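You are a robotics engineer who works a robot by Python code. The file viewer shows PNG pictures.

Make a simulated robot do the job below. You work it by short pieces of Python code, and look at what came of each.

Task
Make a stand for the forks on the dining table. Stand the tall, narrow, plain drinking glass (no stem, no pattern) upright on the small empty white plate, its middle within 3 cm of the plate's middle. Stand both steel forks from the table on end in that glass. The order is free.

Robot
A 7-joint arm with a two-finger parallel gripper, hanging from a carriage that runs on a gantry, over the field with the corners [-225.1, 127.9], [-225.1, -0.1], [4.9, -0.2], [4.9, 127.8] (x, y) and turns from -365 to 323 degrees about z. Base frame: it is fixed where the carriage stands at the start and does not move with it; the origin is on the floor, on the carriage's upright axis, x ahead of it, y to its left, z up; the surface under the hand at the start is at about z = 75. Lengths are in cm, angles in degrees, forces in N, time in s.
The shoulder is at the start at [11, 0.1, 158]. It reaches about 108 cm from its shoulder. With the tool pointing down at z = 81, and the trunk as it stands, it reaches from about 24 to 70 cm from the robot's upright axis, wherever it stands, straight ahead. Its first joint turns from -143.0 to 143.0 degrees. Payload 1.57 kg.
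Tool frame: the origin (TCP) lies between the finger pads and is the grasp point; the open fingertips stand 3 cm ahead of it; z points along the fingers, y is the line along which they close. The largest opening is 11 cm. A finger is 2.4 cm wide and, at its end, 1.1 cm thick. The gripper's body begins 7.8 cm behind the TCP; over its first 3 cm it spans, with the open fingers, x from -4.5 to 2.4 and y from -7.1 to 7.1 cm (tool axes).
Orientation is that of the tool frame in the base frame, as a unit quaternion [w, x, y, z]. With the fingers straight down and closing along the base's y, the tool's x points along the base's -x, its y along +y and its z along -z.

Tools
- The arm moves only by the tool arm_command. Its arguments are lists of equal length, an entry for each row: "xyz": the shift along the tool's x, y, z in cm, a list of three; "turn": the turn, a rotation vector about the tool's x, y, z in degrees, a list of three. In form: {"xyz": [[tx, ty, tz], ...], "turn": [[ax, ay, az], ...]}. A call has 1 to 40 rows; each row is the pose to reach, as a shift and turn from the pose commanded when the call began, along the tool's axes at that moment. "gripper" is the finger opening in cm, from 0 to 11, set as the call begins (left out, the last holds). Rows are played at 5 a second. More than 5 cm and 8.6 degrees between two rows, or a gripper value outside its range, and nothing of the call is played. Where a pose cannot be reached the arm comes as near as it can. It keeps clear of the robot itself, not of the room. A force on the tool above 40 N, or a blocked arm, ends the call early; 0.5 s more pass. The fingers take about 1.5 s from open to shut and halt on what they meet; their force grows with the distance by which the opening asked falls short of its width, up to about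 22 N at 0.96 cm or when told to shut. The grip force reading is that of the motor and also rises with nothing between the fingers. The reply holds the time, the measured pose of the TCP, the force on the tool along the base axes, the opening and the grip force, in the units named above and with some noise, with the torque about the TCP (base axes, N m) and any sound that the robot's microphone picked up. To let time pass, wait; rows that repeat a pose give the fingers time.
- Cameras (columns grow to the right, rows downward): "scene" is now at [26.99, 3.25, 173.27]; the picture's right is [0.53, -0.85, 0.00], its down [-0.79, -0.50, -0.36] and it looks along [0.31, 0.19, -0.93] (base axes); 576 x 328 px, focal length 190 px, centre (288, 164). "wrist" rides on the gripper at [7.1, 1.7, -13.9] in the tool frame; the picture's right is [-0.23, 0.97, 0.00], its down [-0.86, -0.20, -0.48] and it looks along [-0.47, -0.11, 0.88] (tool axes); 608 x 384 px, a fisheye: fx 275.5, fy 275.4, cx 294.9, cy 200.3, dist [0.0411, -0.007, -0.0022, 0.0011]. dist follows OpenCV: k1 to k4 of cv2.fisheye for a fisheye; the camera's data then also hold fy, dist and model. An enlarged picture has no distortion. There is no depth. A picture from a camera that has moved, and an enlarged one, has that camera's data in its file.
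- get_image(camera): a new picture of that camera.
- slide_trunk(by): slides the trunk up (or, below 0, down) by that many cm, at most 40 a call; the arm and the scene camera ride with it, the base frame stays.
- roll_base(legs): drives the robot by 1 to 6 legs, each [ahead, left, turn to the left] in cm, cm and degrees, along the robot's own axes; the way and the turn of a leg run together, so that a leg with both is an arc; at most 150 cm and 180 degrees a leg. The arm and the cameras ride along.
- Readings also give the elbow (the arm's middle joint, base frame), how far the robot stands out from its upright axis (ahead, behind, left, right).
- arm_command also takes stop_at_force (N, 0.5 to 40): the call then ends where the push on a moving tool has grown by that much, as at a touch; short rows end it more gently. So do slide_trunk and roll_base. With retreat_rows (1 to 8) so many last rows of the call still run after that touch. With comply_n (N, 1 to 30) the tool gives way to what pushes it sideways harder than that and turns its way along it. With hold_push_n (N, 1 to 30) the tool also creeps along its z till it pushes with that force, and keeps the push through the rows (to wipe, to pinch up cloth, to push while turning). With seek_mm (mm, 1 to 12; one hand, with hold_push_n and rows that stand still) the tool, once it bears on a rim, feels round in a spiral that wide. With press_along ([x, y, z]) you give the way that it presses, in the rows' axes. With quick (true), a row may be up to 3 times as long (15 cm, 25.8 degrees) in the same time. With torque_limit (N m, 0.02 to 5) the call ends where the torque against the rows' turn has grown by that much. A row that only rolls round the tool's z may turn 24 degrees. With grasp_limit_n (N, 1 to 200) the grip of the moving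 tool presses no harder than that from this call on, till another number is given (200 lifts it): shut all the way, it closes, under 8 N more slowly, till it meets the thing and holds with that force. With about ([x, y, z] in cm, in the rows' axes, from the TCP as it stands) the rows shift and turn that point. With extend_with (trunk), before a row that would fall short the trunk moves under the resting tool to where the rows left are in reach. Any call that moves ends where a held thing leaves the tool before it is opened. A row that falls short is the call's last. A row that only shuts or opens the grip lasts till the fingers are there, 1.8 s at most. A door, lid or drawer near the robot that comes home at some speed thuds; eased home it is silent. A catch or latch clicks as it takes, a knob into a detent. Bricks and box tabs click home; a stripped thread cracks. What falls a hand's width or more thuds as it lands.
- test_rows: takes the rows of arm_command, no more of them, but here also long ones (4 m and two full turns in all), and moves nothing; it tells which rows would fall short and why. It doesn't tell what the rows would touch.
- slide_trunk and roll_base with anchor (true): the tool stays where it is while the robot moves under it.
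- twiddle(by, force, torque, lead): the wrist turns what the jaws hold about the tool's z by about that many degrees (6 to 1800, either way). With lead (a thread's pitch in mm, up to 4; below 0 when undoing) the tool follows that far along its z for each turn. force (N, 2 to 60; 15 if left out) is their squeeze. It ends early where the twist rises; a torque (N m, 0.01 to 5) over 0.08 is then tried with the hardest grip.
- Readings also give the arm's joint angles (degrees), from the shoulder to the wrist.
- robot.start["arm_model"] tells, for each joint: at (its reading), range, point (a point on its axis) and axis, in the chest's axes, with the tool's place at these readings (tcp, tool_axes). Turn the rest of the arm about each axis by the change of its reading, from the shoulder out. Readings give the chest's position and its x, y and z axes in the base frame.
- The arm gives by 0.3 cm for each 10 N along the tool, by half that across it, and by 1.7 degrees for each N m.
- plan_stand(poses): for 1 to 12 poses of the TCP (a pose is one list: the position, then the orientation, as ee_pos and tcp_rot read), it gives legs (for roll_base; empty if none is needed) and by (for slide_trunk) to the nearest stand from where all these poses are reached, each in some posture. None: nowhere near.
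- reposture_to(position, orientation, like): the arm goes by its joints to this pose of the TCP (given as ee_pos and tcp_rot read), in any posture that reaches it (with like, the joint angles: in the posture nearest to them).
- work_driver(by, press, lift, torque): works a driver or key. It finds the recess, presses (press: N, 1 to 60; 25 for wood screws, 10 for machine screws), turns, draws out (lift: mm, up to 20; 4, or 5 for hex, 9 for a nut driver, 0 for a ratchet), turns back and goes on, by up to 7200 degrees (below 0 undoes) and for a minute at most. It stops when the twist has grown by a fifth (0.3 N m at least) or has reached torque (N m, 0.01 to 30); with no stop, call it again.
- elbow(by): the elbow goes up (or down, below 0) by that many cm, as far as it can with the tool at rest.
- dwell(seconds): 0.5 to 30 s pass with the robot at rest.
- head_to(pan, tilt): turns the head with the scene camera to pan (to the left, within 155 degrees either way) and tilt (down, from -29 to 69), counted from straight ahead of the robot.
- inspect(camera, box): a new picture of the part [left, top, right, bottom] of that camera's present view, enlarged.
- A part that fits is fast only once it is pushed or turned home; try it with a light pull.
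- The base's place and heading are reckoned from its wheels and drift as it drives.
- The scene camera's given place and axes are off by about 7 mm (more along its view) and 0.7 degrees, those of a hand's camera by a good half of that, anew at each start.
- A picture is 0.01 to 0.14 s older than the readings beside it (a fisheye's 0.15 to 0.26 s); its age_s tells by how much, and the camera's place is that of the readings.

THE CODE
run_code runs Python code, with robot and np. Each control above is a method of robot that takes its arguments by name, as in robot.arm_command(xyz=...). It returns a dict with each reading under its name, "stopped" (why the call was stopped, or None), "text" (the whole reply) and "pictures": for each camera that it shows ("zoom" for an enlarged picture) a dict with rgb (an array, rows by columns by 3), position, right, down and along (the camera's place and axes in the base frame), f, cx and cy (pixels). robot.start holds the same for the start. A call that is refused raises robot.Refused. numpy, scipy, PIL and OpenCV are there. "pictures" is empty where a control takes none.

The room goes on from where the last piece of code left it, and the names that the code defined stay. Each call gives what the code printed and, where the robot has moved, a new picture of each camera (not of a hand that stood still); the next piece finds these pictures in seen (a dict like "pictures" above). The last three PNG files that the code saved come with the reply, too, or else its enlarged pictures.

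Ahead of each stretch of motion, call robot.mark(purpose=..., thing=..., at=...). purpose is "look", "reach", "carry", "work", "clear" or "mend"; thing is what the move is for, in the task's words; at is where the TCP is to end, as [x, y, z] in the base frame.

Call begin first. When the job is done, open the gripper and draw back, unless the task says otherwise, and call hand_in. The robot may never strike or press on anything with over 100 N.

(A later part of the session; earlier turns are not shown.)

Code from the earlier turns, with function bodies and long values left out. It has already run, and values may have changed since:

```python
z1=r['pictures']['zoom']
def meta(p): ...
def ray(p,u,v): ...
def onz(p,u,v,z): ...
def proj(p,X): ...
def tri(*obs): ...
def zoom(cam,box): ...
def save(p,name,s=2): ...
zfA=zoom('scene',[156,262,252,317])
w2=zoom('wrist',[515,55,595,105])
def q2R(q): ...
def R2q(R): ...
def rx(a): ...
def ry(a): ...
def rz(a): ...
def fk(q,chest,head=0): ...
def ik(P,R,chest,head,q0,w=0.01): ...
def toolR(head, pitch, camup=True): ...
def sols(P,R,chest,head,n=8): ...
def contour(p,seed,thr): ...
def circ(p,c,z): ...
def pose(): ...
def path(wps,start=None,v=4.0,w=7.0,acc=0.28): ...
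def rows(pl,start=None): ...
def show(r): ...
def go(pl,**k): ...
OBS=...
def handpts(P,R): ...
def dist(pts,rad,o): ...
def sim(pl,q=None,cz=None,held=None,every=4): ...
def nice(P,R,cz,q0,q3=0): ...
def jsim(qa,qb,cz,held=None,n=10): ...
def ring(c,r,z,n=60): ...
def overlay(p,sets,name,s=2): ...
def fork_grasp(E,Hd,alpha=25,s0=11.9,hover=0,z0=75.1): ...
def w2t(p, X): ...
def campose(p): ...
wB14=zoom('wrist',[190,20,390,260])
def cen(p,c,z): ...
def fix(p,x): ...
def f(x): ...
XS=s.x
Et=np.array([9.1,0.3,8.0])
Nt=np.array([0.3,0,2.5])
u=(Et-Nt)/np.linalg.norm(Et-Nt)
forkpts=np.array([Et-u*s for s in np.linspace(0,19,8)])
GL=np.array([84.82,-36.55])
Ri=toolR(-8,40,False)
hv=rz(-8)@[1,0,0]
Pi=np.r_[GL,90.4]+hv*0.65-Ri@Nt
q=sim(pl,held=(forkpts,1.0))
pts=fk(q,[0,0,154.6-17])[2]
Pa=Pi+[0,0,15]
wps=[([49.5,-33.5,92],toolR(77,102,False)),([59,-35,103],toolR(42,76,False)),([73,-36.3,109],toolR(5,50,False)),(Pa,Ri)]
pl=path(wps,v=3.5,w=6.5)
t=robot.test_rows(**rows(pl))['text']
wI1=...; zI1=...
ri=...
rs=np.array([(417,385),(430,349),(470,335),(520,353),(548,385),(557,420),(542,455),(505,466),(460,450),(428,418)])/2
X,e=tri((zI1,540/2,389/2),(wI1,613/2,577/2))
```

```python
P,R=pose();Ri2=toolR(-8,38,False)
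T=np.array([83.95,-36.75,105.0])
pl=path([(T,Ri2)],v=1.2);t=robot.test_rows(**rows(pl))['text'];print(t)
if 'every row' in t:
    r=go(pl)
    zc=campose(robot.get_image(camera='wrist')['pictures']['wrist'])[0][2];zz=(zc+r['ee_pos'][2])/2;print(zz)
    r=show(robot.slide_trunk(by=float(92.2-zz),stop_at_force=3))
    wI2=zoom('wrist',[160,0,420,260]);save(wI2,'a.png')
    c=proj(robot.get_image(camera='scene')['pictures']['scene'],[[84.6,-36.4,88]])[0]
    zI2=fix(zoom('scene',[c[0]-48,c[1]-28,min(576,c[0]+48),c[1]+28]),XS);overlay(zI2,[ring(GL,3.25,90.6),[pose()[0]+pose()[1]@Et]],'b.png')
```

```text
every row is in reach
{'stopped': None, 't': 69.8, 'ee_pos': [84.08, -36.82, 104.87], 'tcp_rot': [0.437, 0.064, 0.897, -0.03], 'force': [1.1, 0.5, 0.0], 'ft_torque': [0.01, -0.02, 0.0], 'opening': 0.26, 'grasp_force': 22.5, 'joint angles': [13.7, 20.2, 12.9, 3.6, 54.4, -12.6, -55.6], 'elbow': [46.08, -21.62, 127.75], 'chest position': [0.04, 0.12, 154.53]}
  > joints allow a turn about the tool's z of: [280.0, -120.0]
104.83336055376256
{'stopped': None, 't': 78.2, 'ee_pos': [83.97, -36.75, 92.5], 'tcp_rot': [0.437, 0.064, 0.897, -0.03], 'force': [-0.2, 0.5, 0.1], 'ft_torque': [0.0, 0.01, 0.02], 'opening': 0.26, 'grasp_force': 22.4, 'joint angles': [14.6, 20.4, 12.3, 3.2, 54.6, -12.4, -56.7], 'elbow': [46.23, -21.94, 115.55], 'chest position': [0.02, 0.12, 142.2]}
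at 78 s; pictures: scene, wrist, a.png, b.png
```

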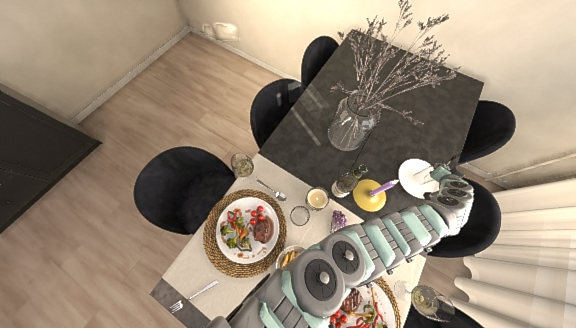

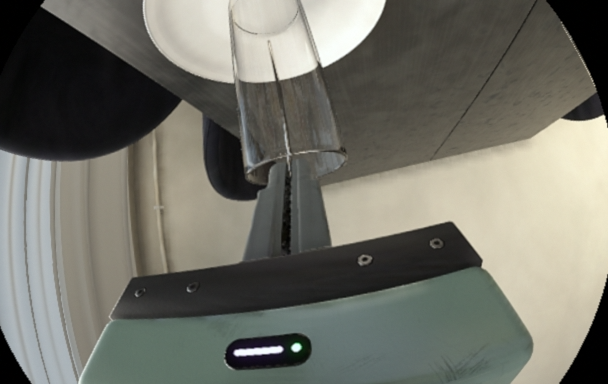

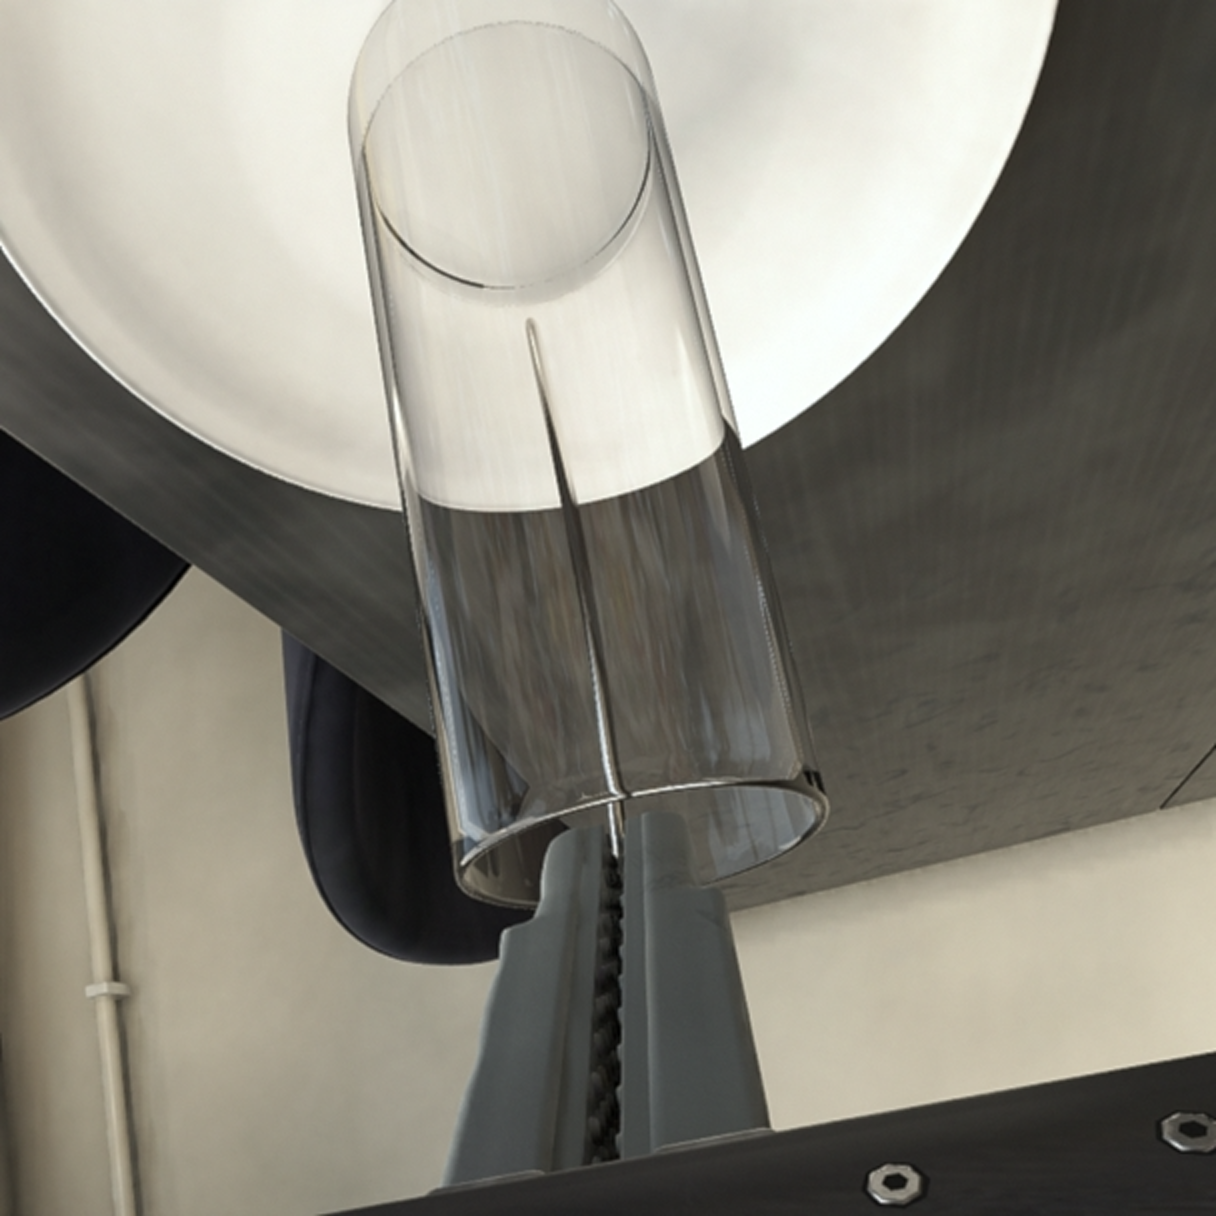

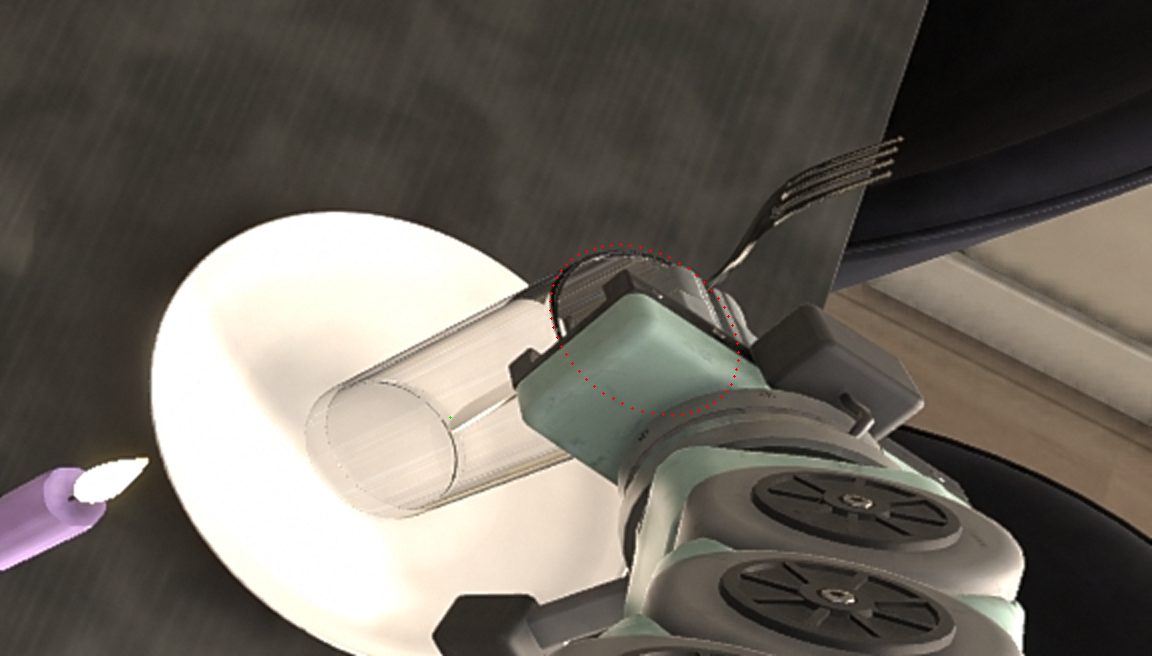

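```python
P,R=pose()
r=go(path([(P+[0.1,0.22,-0.6],R)],v=0.4,acc=1))
robot.mark(purpose='clear',thing='steel fork',at=[76,-35.5,99])
r=show(robot.arm_command(xyz=[[0,0,0]],turn=[[0,0,0]],gripper=1.6))
wI3=zoom('wrist',[160,0,420,260]);save(wI3,'a.png')
c=proj(robot.get_image(camera='scene')['pictures']['scene'],[[84.6,-36.4,88]])[0]
zI3=fix(zoom('scene',[c[0]-48,c[1]-28,min(576,c[0]+48),c[1]+28]),XS);save(zI3,'b.png')
c=proj(robot.get_image(camera='scene')['pictures']['scene'],[[-11,23.5,76]])[0]
zA1=fix(zoom('scene',[c[0]-48,min(c[1]-28,272),c[0]+48,min(c[1]+28,328)]),XS);save(zA1,'c.png')
```

```text
{'stopped': None, 't': 79.0, 'ee_pos': [84.08, -36.64, 91.68], 'tcp_rot': [0.437, 0.065, 0.897, -0.031], 'force': [-0.6, 0.5, 0.9], 'ft_torque': [0.01, 0.02, 0.0], 'opening': 0.26, 'grasp_force': 21.6, 'joint angles': [16.0, 20.5, 11.2, 2.9, 54.6, -11.9, -57.8], 'elbow': [46.15, -21.54, 115.35], 'chest position': [0.02, 0.11, 142.2]}
  > joints allow a turn about the tool's z of: [280.0, -120.0]
{'stopped': None, 't': 79.8, 'ee_pos': [84.06, -36.68, 91.68], 'tcp_rot': [0.438, 0.065, 0.896, -0.031], 'force': [-0.1, 0.6, 2.2], 'ft_torque': [-0.03, -0.08, -0.03], 'opening': 1.62, 'grasp_force': 0.1, 'joint angles': [16.2, 20.4, 11.2, 3.0, 54.7, -11.9, -57.9], 'elbow': [45.92, -21.43, 115.07], 'chest position': [0.04, 0.12, 142.2]}
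  > mean force: [-0.21, 0.72, 1.64]
  > joints allow a turn about the tool's z of: [280.0, -120.0]
at 80 s; pictures: scene, wrist, a.png, b.png, c.png
```

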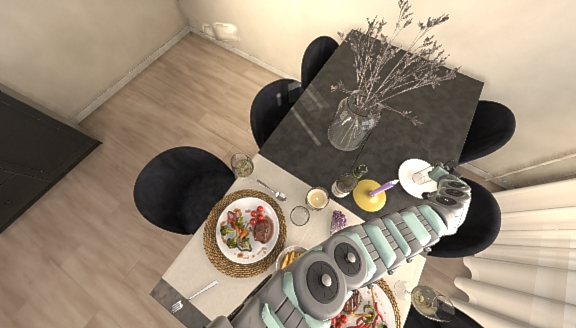

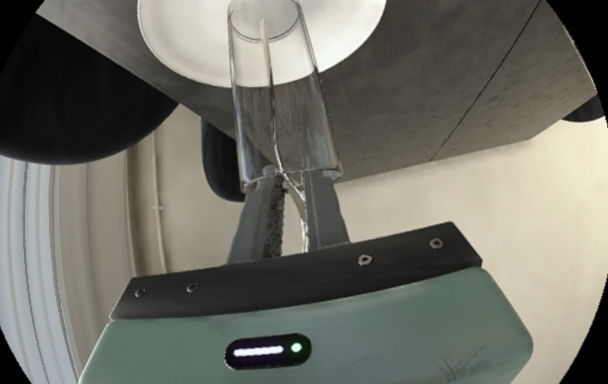

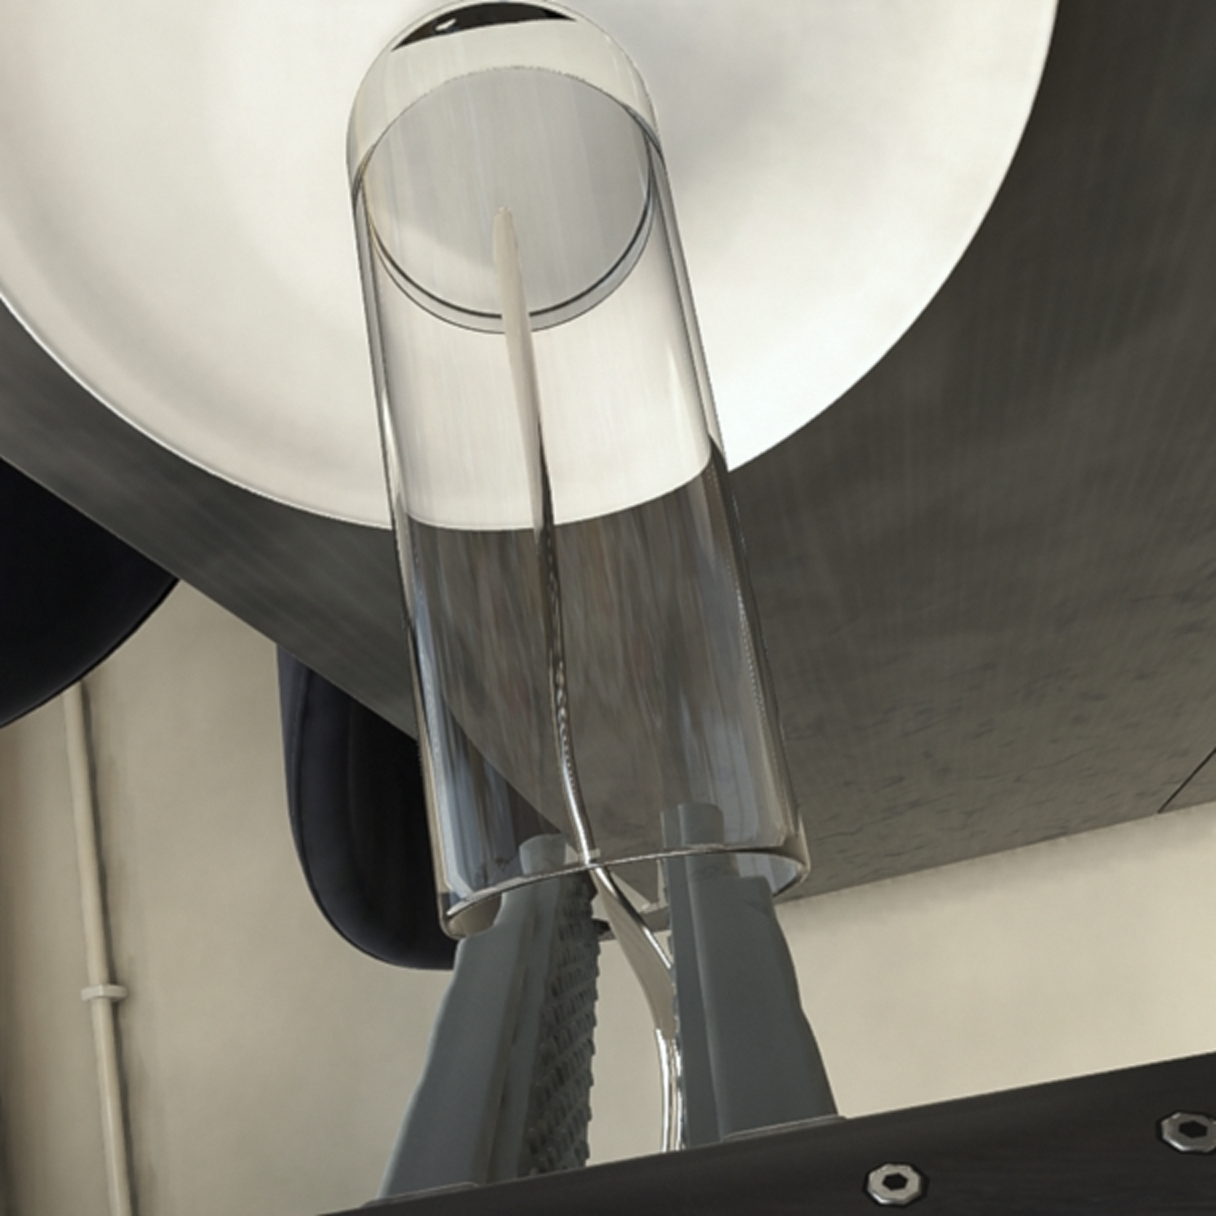

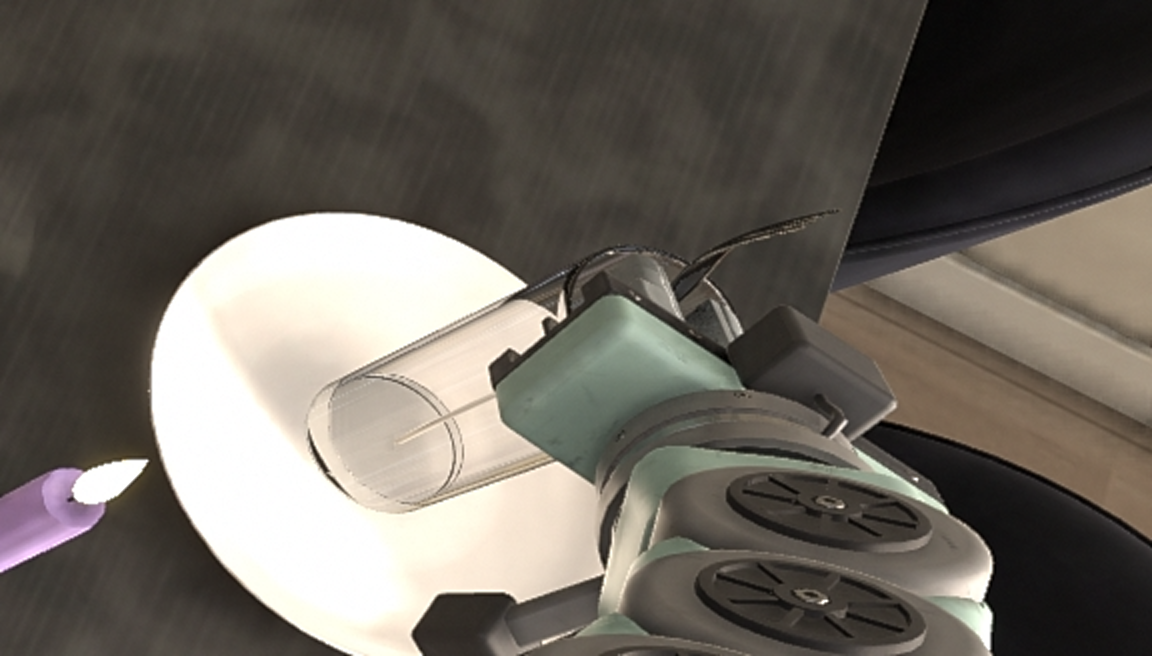

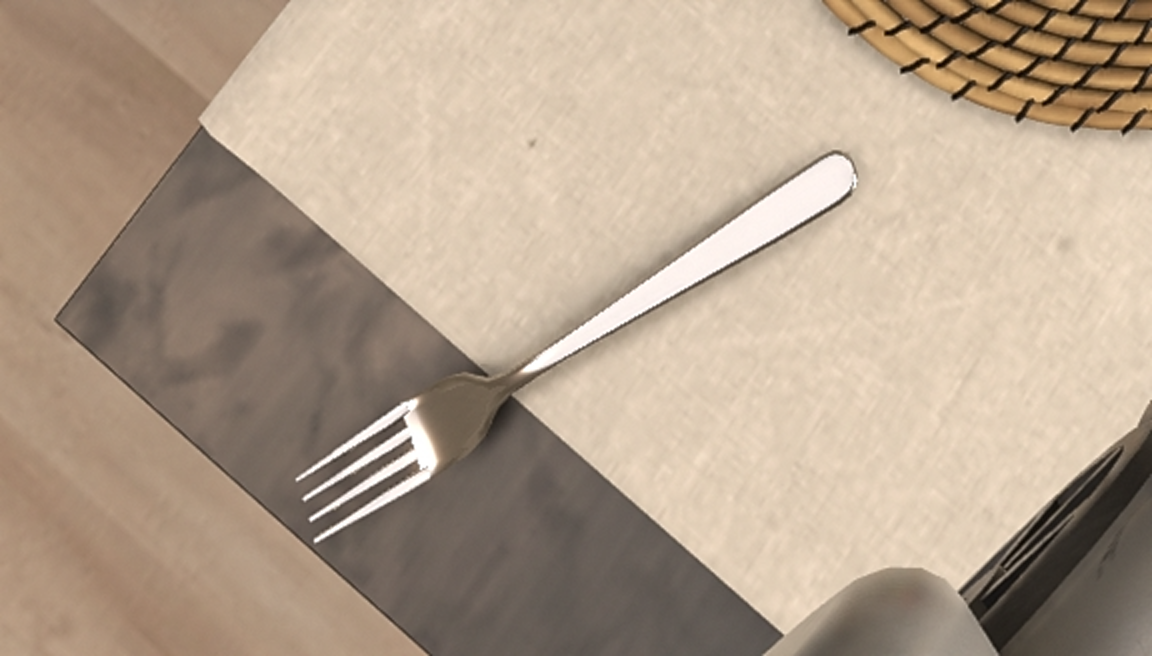

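```python
P,R=pose();bk=-R[:,2]
ds=[0.15,0.35,0.6,0.9,1.3,1.9,2.7,3.7,4.9,6.2,7.4,8.2,8.5]
pl=[(P+bk*d+[0,0,0.35*min(d,1.5)],R) for d in ds]
t=robot.test_rows(**rows(pl))['text'];print(t)
r=go(pl)
wI4=zoom('wrist',[190,20,400,230]);save(wI4,'a.png')
c=proj(robot.get_image(camera='scene')['pictures']['scene'],[[84.6,-36.4,88]])[0]
zI4=fix(zoom('scene',[c[0]-48,c[1]-28,min(576,c[0]+48),c[1]+28]),XS);save(zI4,'b.png')
EA=onz(zA1,850/2,163/2,75.4);TA=onz(zA1,306/2,511/2,75.8);print(EA,TA,np.linalg.norm(EA-TA))
print(onz(fix(zfA,XS),803/2,184/2,75.4),onz(fix(zfA,XS),300/2,504/2,75.8))
```

```text
every row is in reach
{'stopped': None, 't': 83.0, 'ee_pos': [77.64, -35.69, 97.4], 'tcp_rot': [0.436, 0.065, 0.897, -0.031], 'force': [0.5, 0.0, 0.7], 'ft_torque': [0.02, 0.02, 0.0], 'opening': 1.65, 'grasp_force': 0.1, 'joint angles': [3.5, 12.3, 24.9, 13.3, 61.2, -17.5, -28.9], 'elbow': [36.95, -22.66, 112.9], 'chest position': [0.02, 0.12, 142.2]}
  > joints allow a turn about the tool's z of: [220.0, -140.0]
[-1.54 18.66 75.4 ] [-18.68  27.26  75.8 ] 19.182530028280542
[-1.55 18.66 75.4 ] [-18.65  27.31  75.8 ]
at 83 s; pictures: scene, wrist, a.png, b.png
```

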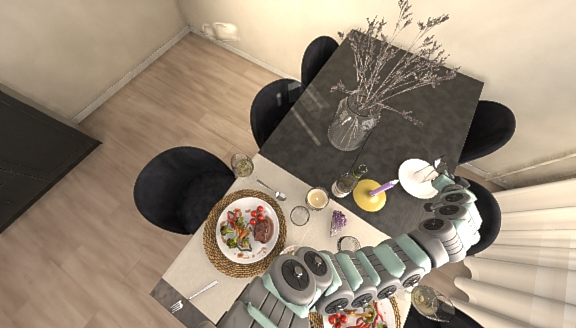

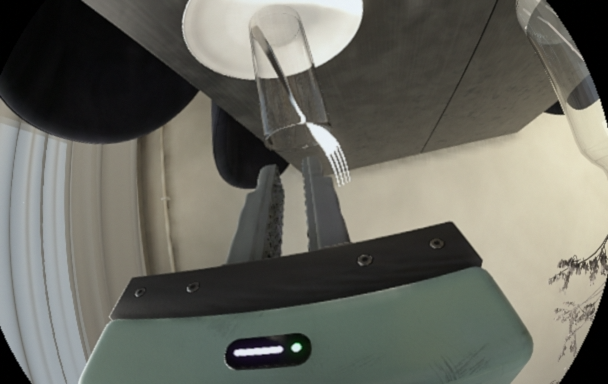

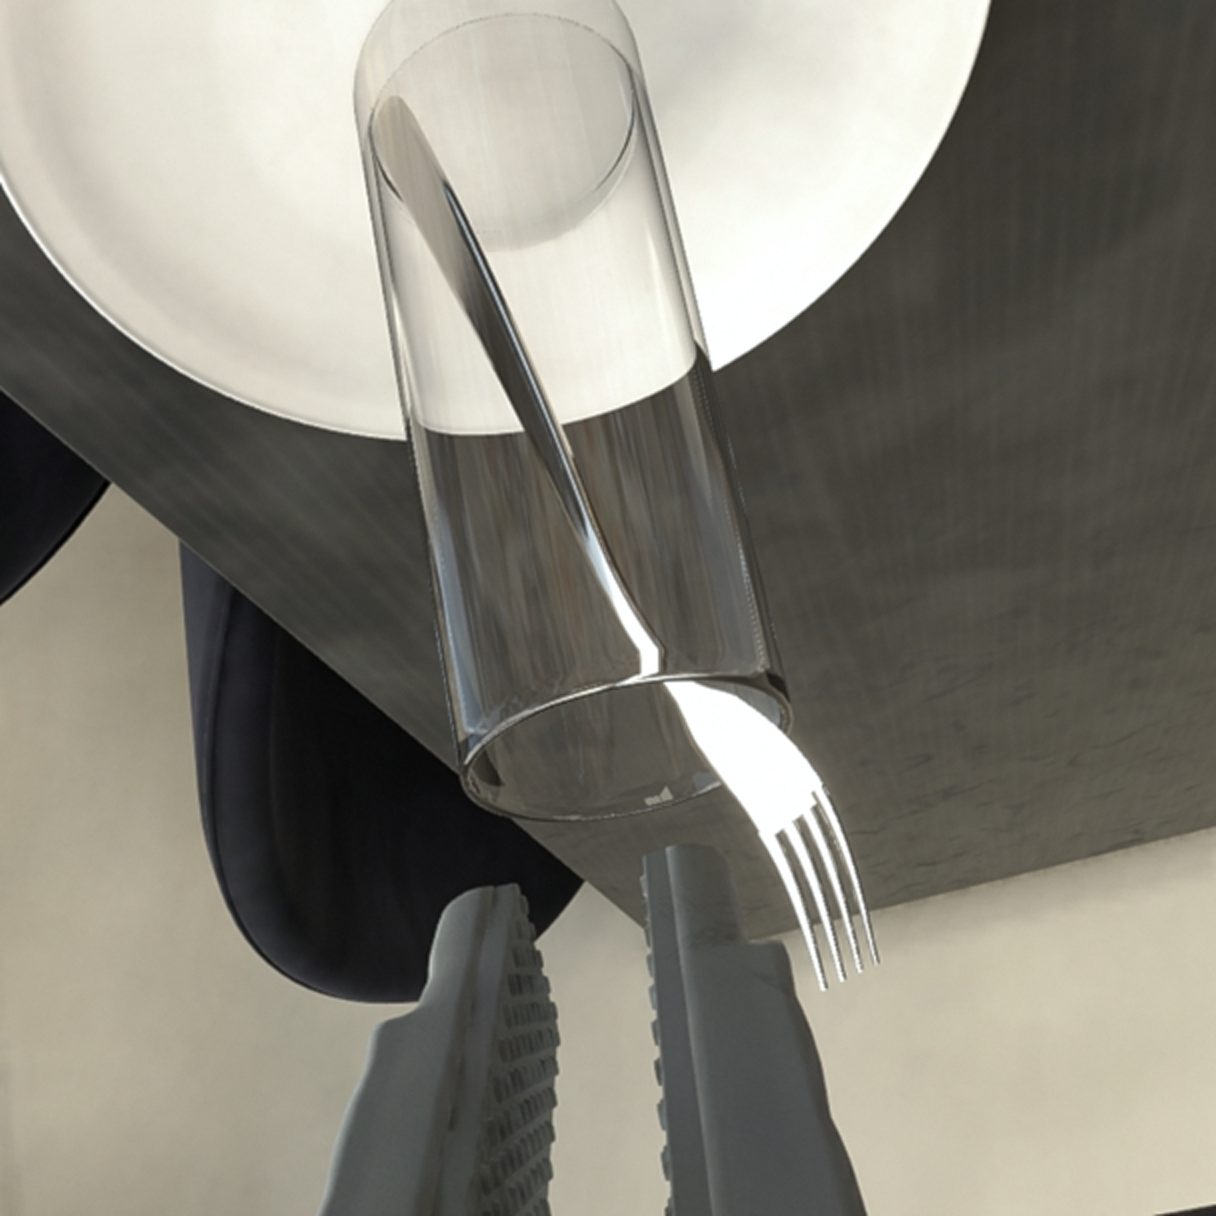

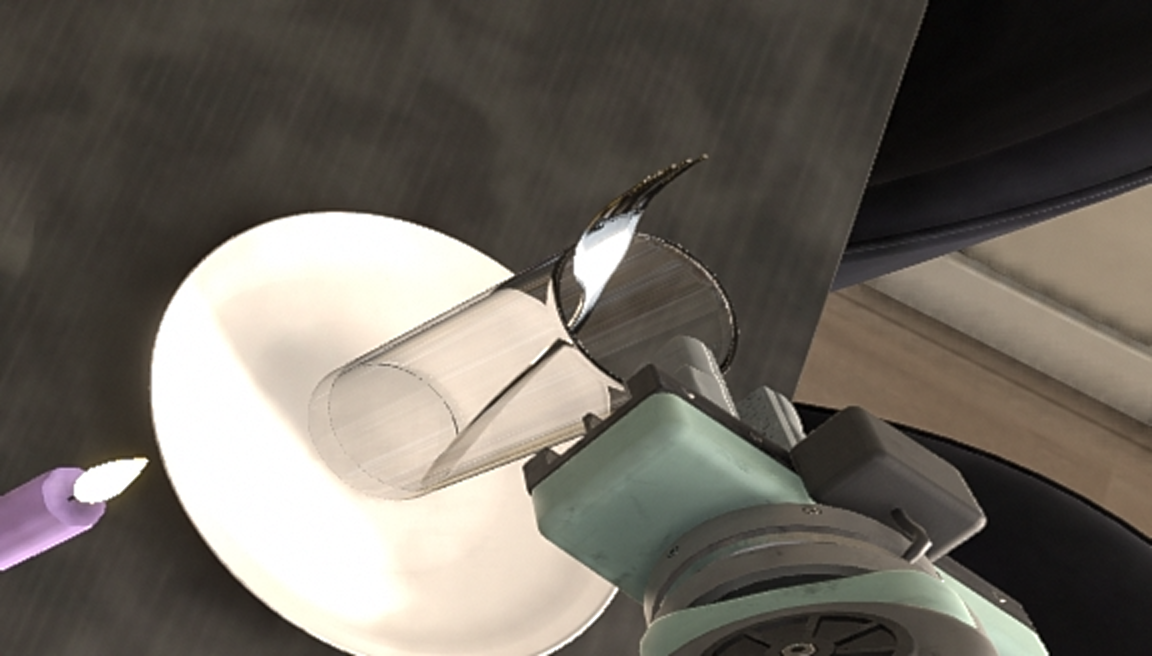

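```python
a,e1=tri((z1,286,169),(w2,450/2,258/2));b,e2=tri((z1,310,146),(w2,351/2,620/2));print(a,e1,b,e2,onz(z1,282,238,82))
OBS['pg1']=(a[0]+.5,a[1],4.2,a[2]+1.5);OBS['jar']=(b[0]+.5,b[1],4.6,b[2]+1.5);bw=onz(z1,282,238,82);OBS['bowl']=(bw[0]+.8,bw[1],9,84)
OBS['glass']=(85.3,-36.3,3.5,96);OBS['meal1']=(*onz(z1,215,190,77)[:2],14,81)
PhA,RA,hdA=fork_grasp(EA,TA,alpha=25,s0=10.8,hover=3.5);print(PhA,hdA)
P,R=pose()
for upz in (14,18):
    s0=(P+[0,0,upz],R)
    wpsA=[([54,-32,104],toolR(-15,62,False)),([37,-12,96],toolR(15,88,False)),([27,12,93],toolR(65,98,False)),([8,23,89],toolR(118,108,False)),(PhA,RA)]
    pl=path(wpsA,start=s0,v=4.5,w=7.5)
    pl2=pl+[(PhA-[0,0,3.7],RA)]
    q=sim(pl2,cz=142.2+upz)
    print(upz,len(pl),robot.test_rows(**rows(pl2,s0))['text'])
```

```text
[37.34  3.93 81.78] [0.23, 0.23] [47.76  1.04 83.06] [0.34, 0.34] [19.53 -5.38 82.  ]
[-11.43  23.62  81.78] 153.3413221158215
0 [ 76.77 -35.69 111.17] [  3.  12.  26.  14.  61. -18. -27.] 0.0 2
4 [ 63.07 -34.31 107.17] [  8.   5.  35.  21.  70. -21.  -4.] 0.01 8
8 [ 47.82 -27.78 101.23] [ 27.   1.  36.  28.  73. -27.   2.] 0.0 7
12 [ 37.96 -13.68  96.36] [ 28.  -2.  36.  34.  72. -31.   4.] 0.0 5
15 [33.02 -2.27 94.68] [ 12.  -5.  36.  37.  68. -33.   9.] 0.63 10
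16 [31.76  1.68 94.29] [  0.  -5.  36.  37.  67. -33.  13.] 0.78 12
17 [30.49  5.41 93.93] [-11.  -5.  36.  37.  68. -34.  17.] 0.47 12
20 [25.52 13.6  92.64] [-45.  -5.  33.  36.  65. -36.  22.] 0.01 11
24 [15.53 20.98 90.7 ] [-90.  -4.  28.  32.  60. -38.  23.] 0.01 11
28 [ 2.53 23.31 87.29] [-132.   -2.   22.   27.   49.  -39.   16.] 0.01 11
30 [-5.53 23.57 84.19] [-141.    2.   10.   22.   20.  -39.   -3.] 1.52 23
31 [-8.65 23.61 82.92] [-141.    4.    4.   20.    4.  -39.  -10.] 0.45 16
32 [-10.6   23.62  82.12] [-141.    5.    2.   19.   -2.  -38.  -13.] 0.01 6
34 [-11.43  23.62  78.08] [-141.    7.    1.   14.   -4.  -34.  -13.] 0.02 16
{'candle': 7.2, 'bottle': 12.2, 'vase': 25.3, 'twigs': 18.1, 'twigL': 42.2, 'twigR': 11.4, 'wine2': 13.7, 'wine1': 13.1, 'pg2': 10.7, 'pg1': 8.1, 'jar': 11.0, 'table': 1.3, 'twigN': 30.3, 'glass': 15.1, 'bowl': 9.2, 'meal1': 4.5}
14 34 would fall short: row 15, 16, 17, 18, 19, 20, 21, 22, 23, 24, 25, 26, 27, 28, 29, 30, 31, 32, 33, 34, 35 (row 15: joint 3, 4 at its end (1 is at the shoulder); short by 2.0 cm and 4.0 degrees; another posture of the arm reaches the last pose; with extend_with the robot looks for a place from which the rows are in reach)
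0 [ 76.86 -35.69 115.02] [  3.  12.  25.  14.  61. -18. -27.] 0.0 2
4 [ 64.34 -34.53 108.96] [  6.   5.  32.  19.  67. -20.  -8.] 0.01 7
8 [ 49.42 -29.25 101.77] [ 17.  -0.  36.  25.  71. -24.   0.] 0.0 6
12 [ 39.24 -15.86  96.88] [ 20.  -4.  36.  31.  68. -28.   3.] 0.0 5
16 [32.58 -0.89 94.54] [ -1.  -7.  35.  35.  61. -31.  10.] 0.01 9
20 [26.96 12.04 92.99] [-46.  -7.  30.  33.  57. -34.  18.] 0.01 10
24 [17.8  19.78 91.14] [-88.  -5.  25.  31.  51. -36.  19.] 0.01 10
28 [ 5.78 23.14 88.37] [-125.   -3.   19.   26.   42.  -38.   13.] 0.01 9
32 [-8.74 23.61 82.88] [-141.    5.    3.   17.    2.  -36.  -11.] 0.01 11
35 [-11.43  23.62  78.08] [-141.   10.    1.    8.   -5.  -28.  -12.] 0.06 24
{'candle': 7.6, 'bottle': 12.1, 'vase': 26.6, 'twigs': 18.0, 'twigL': 42.5, 'twigR': 11.7, 'wine2': 13.8, 'wine1': 13.2, 'pg2': 10.5, 'pg1': 8.1, 'jar': 11.1, 'table': 1.3, 'twigN': 30.7, 'glass': 18.1, 'bowl': 9.3, 'meal1': 4.3}
18 35 every row is in reach
at 83 s; pictures: scene, wrist
```

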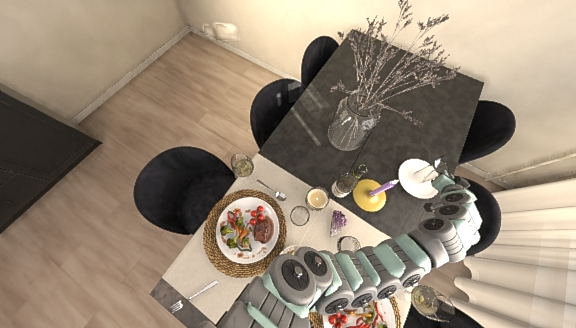

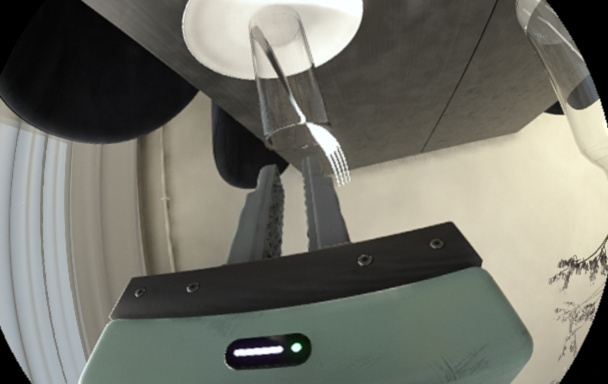

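```python
robot.mark(purpose='reach',thing='second steel fork',at=(PhA-[0,0,3.5]).tolist())
r=show(robot.slide_trunk(by=17.5))
pl=path(wpsA,v=4.5,w=7.5)
t=robot.test_rows(**rows(pl+[(PhA-[0,0,3.9],RA)]))['text'];print(t)
if 'every row' in t and not r['stopped']:
    r=go(pl,gripper=2.8)
    wA1=zoom('wrist',[190,30,390,280]);save(wA1,'a.png');print(meta(wA1))
```

```text
{'stopped': None, 't': 85.7, 'ee_pos': [77.58, -35.73, 114.83], 'tcp_rot': [0.436, 0.065, 0.897, -0.03], 'force': [-0.5, 0.4, -0.3], 'ft_torque': [0.01, 0.02, -0.01], 'opening': 1.65, 'grasp_force': 0.1, 'joint angles': [1.1, 12.2, 26.3, 12.7, 63.7, -17.3, -29.9], 'elbow': [37.23, -22.35, 130.34], 'chest position': [0.1, 0.08, 159.41]}
every row is in reach
{'stopped': None, 't': 93.2, 'ee_pos': [-11.53, 23.19, 81.33], 'tcp_rot': [0.048, 0.951, -0.221, 0.211], 'force': [0.6, 0.3, 0.7], 'ft_torque': [0.06, -0.02, -0.01], 'opening': 2.84, 'grasp_force': 0.0, 'joint angles': [-140.4, 6.9, 0.1, 14.4, -5.6, -34.3, -13.6], 'elbow': [-7.35, 15.1, 115.92], 'chest position': [0.11, 0.06, 159.38]}
  > joints allow a turn about the tool's z of: [190.0, -150.0]
{'position': array([-11.71,  21.54,  96.89]), 'right': array([-0.61, -0.78, -0.1 ]), 'down': array([-0.79,  0.61,  0.07]), 'along': array([ 0.  ,  0.12, -0.99]), 'f': 581.1, 'cx': 317.2, 'cy': 427.5, 'age_s': 0.2}
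at 93 s; pictures: scene, wrist, a.png
```

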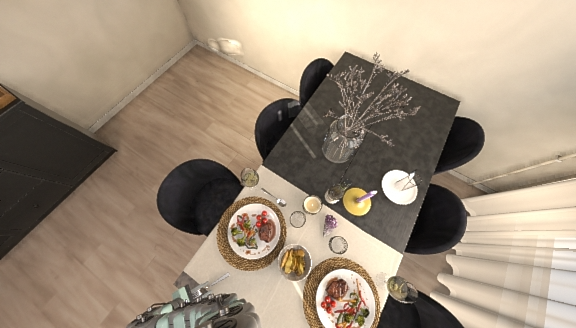

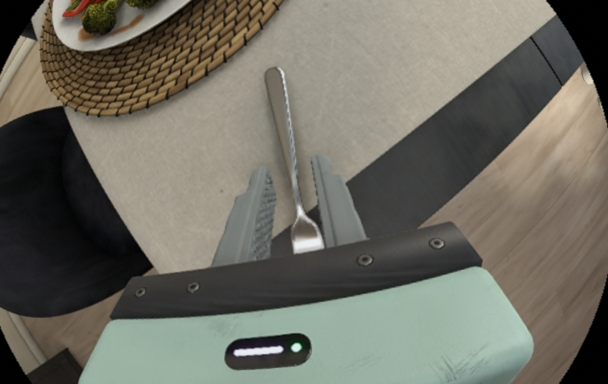

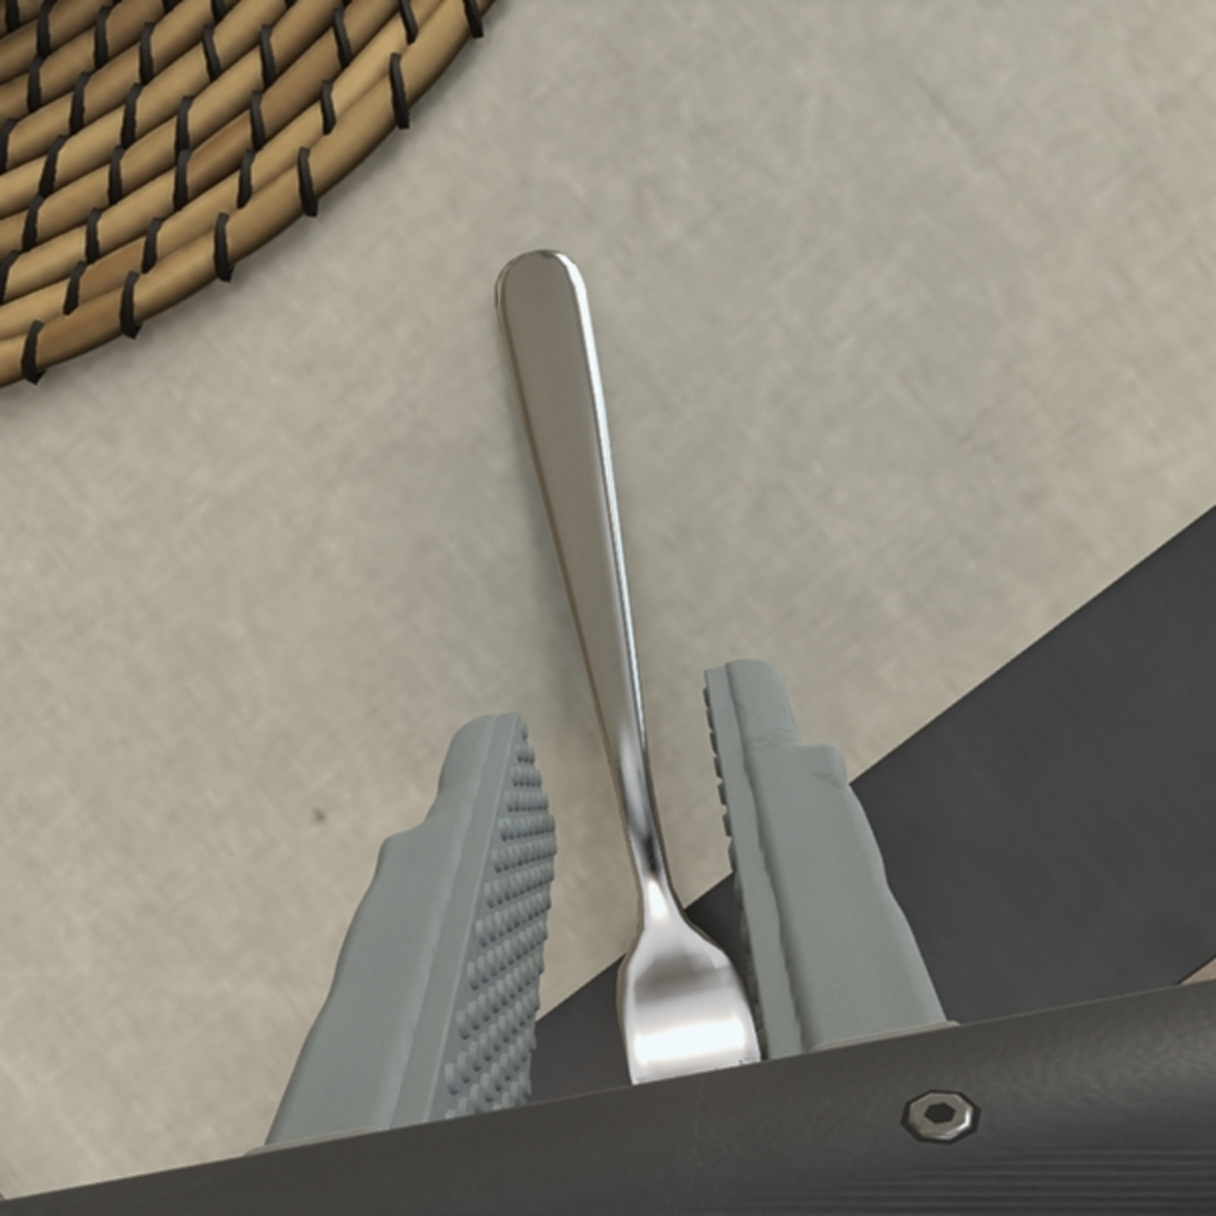

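```python
E=onz(wA1,537/2,250/2,75.4);Hd=onz(wA1,686/2,1020/2,75.25);N=onz(wA1,640/2,835/2,76.4);print(E,Hd,N,np.linalg.norm((N-E)[:2]))
Pt,Rt,hd=fork_grasp(E,Hd,alpha=25,s0=11.15,hover=0);Pc,Rc=campose(wA1);print(Pt,hd,Pc,pose()[0])
print('first fork had s0',(campose(wB14)[0]+campose(wB14)[1]@[-1.1,0,3]-onz(wB14,532/2,178/2,75.4)))
s0=(Pc,pose()[1])
pl=path([(Pt+[0,0,1.0],Rt)],start=s0,v=1.2)
t=robot.test_rows(**rows(pl+[(Pt-[0,0,0.5],Rt)],s0))['text'];print(t)
if 'every row' in t and np.linalg.norm((Pt-Pc)[:2])<1.5:
    r=show(robot.arm_command(**rows(pl,s0),gripper=2.4))
    P,R=pose()
    r=go([(P-[0,0,z],R) for z in np.arange(0.2,1.7,0.2)],stop_at_force=3)
    wA2=zoom('wrist',[190,20,390,260]);save(wA2,'b.png',1)
    r=show(robot.arm_command(xyz=[[0,0,-0.05]],turn=[[0,0,0]],gripper=0))
    wA3=zoom('wrist',[190,20,390,260]);save(wA3,'a.png')
```

```text
[-1.95 18.79 75.4 ] [-14.71  25.34  75.25] [-11.44  23.75  76.4 ] 10.711756618422127
[-12.11  24.    78.28] 152.8414995137326 [-11.37  23.41  81.34] [-11.53  23.19  81.33]
first fork had s0 [ 1.38 10.95 -0.06]
every row is in reach
{'stopped': None, 't': 95.2, 'ee_pos': [-12.52, 23.71, 79.45], 'tcp_rot': [0.051, 0.948, -0.229, 0.214], 'force': [-0.7, -0.3, 0.8], 'ft_torque': [-0.02, 0.02, 0.0], 'opening': 2.42, 'grasp_force': 0.0, 'joint angles': [-142.1, 9.4, 1.0, 10.0, -3.5, -31.0, -11.4], 'elbow': [-9.43, 17.27, 116.76], 'chest position': [-0.1, 0.07, 159.61]}
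  > joints allow a turn about the tool's z of: [180.0, -160.0]
{'stopped': "stopped in row 7: the force on the tool changed by as much as was asked; the commanded pose now lies on the row's line, as far along as the tool got", 't': 97.0, 'ee_pos': [-12.36, 23.92, 78.38], 'tcp_rot': [0.053, 0.948, -0.23, 0.213], 'force': [-0.6, 0.6, -0.2], 'ft_torque': [0.01, 0.02, 0.03], 'opening': 2.42, 'grasp_force': 0.0, 'joint angles': [-141.6, 10.4, 0.9, 7.9, -3.7, -29.2, -11.4], 'elbow': [-10.26, 18.03, 117.08], 'chest position': [-0.1, 0.07, 159.61]}
  > joints allow a turn about the tool's z of: [180.0, -160.0]
  > stopped in row 7: the force on the tool changed by as much as was asked; the commanded pose now lies on the row's line, as far along as the tool got
{'stopped': None, 't': 98.7, 'ee_pos': [-12.36, 23.91, 78.39], 'tcp_rot': [0.053, 0.948, -0.23, 0.213], 'force': [0.6, -0.6, 0.0], 'ft_torque': [-0.01, 0.0, 0.0], 'opening': 1.1, 'grasp_force': 19.8, 'joint angles': [-141.6, 10.4, 0.9, 7.9, -3.7, -29.2, -11.4], 'elbow': [-10.26, 18.03, 117.08], 'chest position': [-0.1, 0.07, 159.61]}
  > joints allow a turn about the tool's z of: [180.0, -160.0]
at 99 s; pictures: scene, wrist, b.png, a.png
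```

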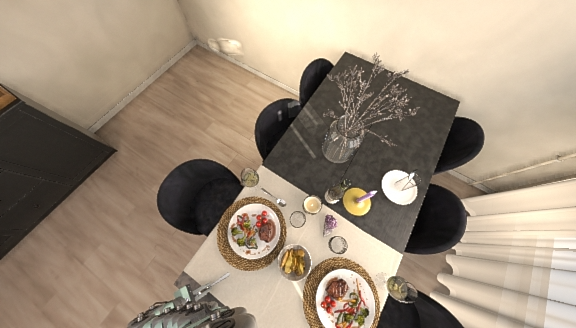

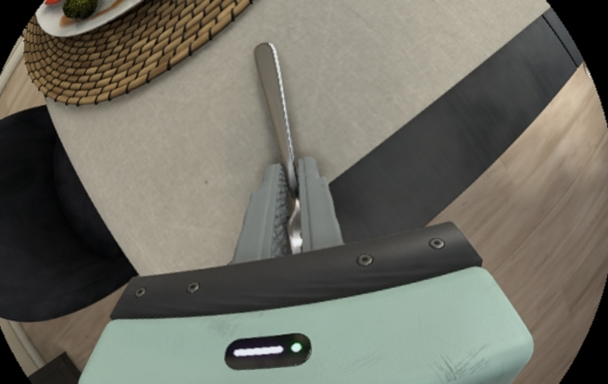

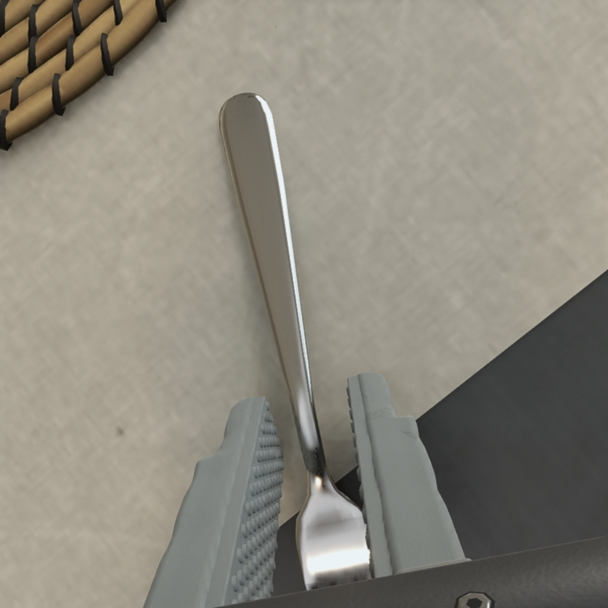

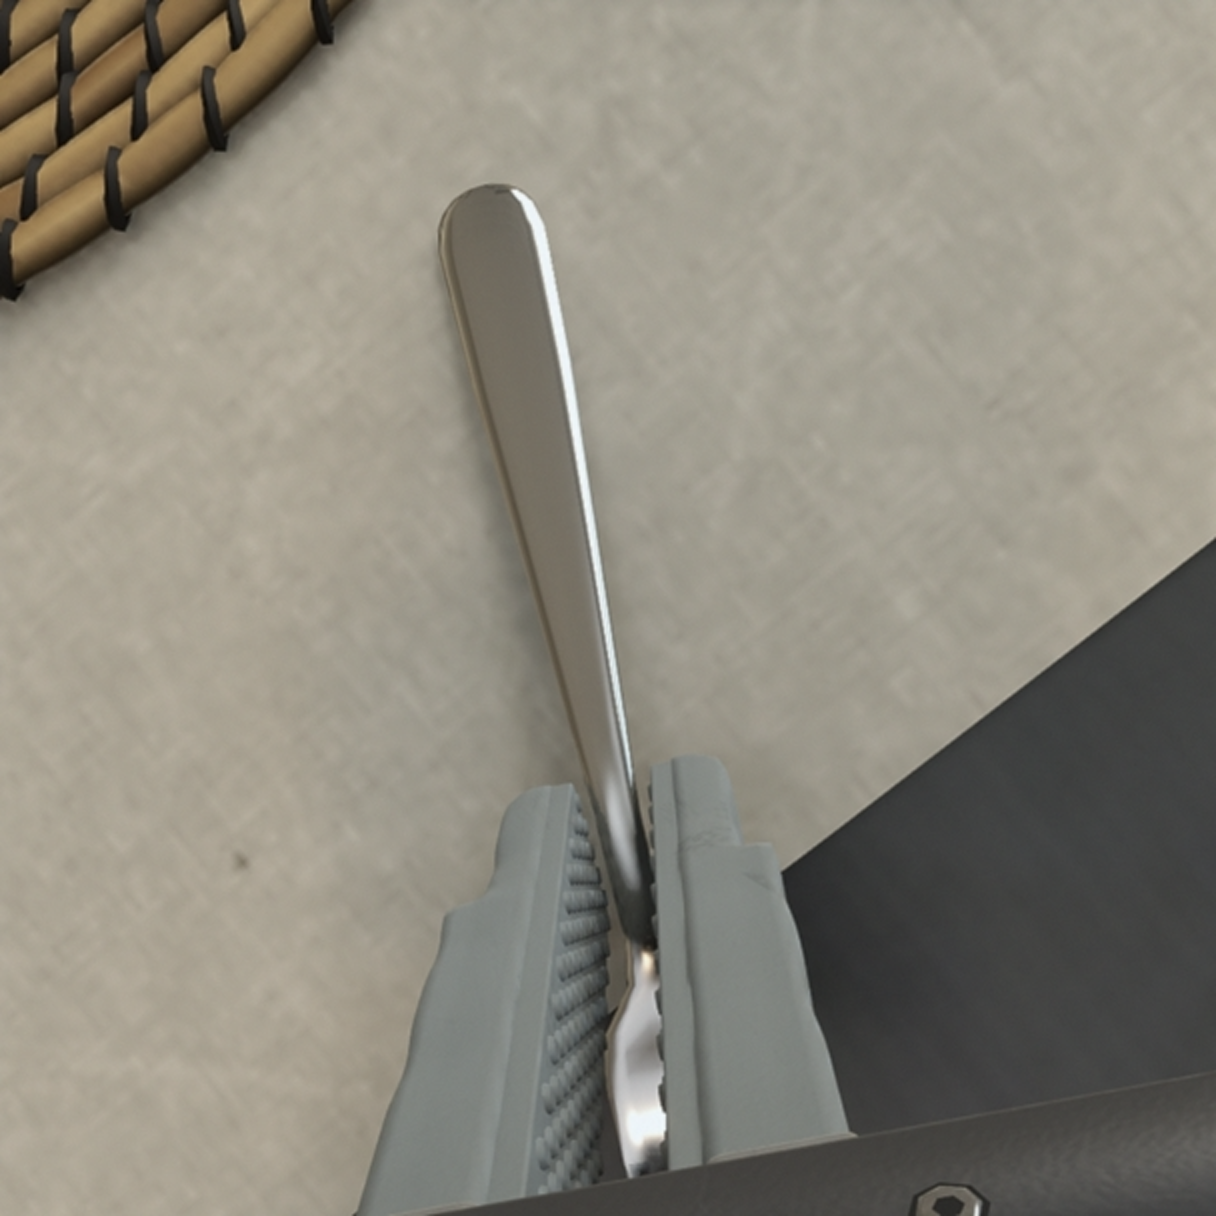

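```python
EtA=w2t(wA3,onz(wA3,487/2,184/2,75.4))[0];print('handle end in tool',EtA)
P,R=pose()
robot.mark(purpose='carry',thing='second steel fork',at=[83.5,-36.5,92.7])
r=go(path([(P+[0.2,0,2],R),(P+[2,0,4.5],toolR(150,112,False))],v=0.8,acc=0.5))
wA4=zoom('wrist',[190,20,390,260]);save(wA4,'a.png')
c=proj(robot.get_image(camera='scene')['pictures']['scene'],[[-6,21,80]])[0]
zA2=fix(zoom('scene',[c[0]-48,min(c[1]-28,272),c[0]+48,min(c[1]+28,328)]),XS);overlay(zA2,[[pose()[0]+pose()[1]@EtA]],'b.png')
c=proj(robot.get_image(camera='scene')['pictures']['scene'],[[84.6,-36.4,85]])[0]
zI5=fix(zoom('scene',[c[0]-40,c[1]-24,min(576,c[0]+40),c[1]+24]),XS);save(zI5,'c.png')
```

```text
handle end in tool [ 9.   -0.07  7.63]
{'stopped': None, 't': 101.0, 'ee_pos': [-10.53, 23.71, 82.86], 'tcp_rot': [0.046, 0.948, -0.253, 0.186], 'force': [-0.3, -0.5, -0.6], 'ft_torque': [0.01, 0.01, 0.0], 'opening': 1.04, 'grasp_force': 19.7, 'joint angles': [-124.6, 4.8, -8.5, 17.2, -24.2, -34.9, -19.9], 'elbow': [-6.58, 12.83, 116.21], 'chest position': [-0.1, 0.07, 159.66]}
  > joints allow a turn about the tool's z of: [190.0, -160.0]
at 101 s; pictures: scene, wrist, a.png, b.png, c.png
```

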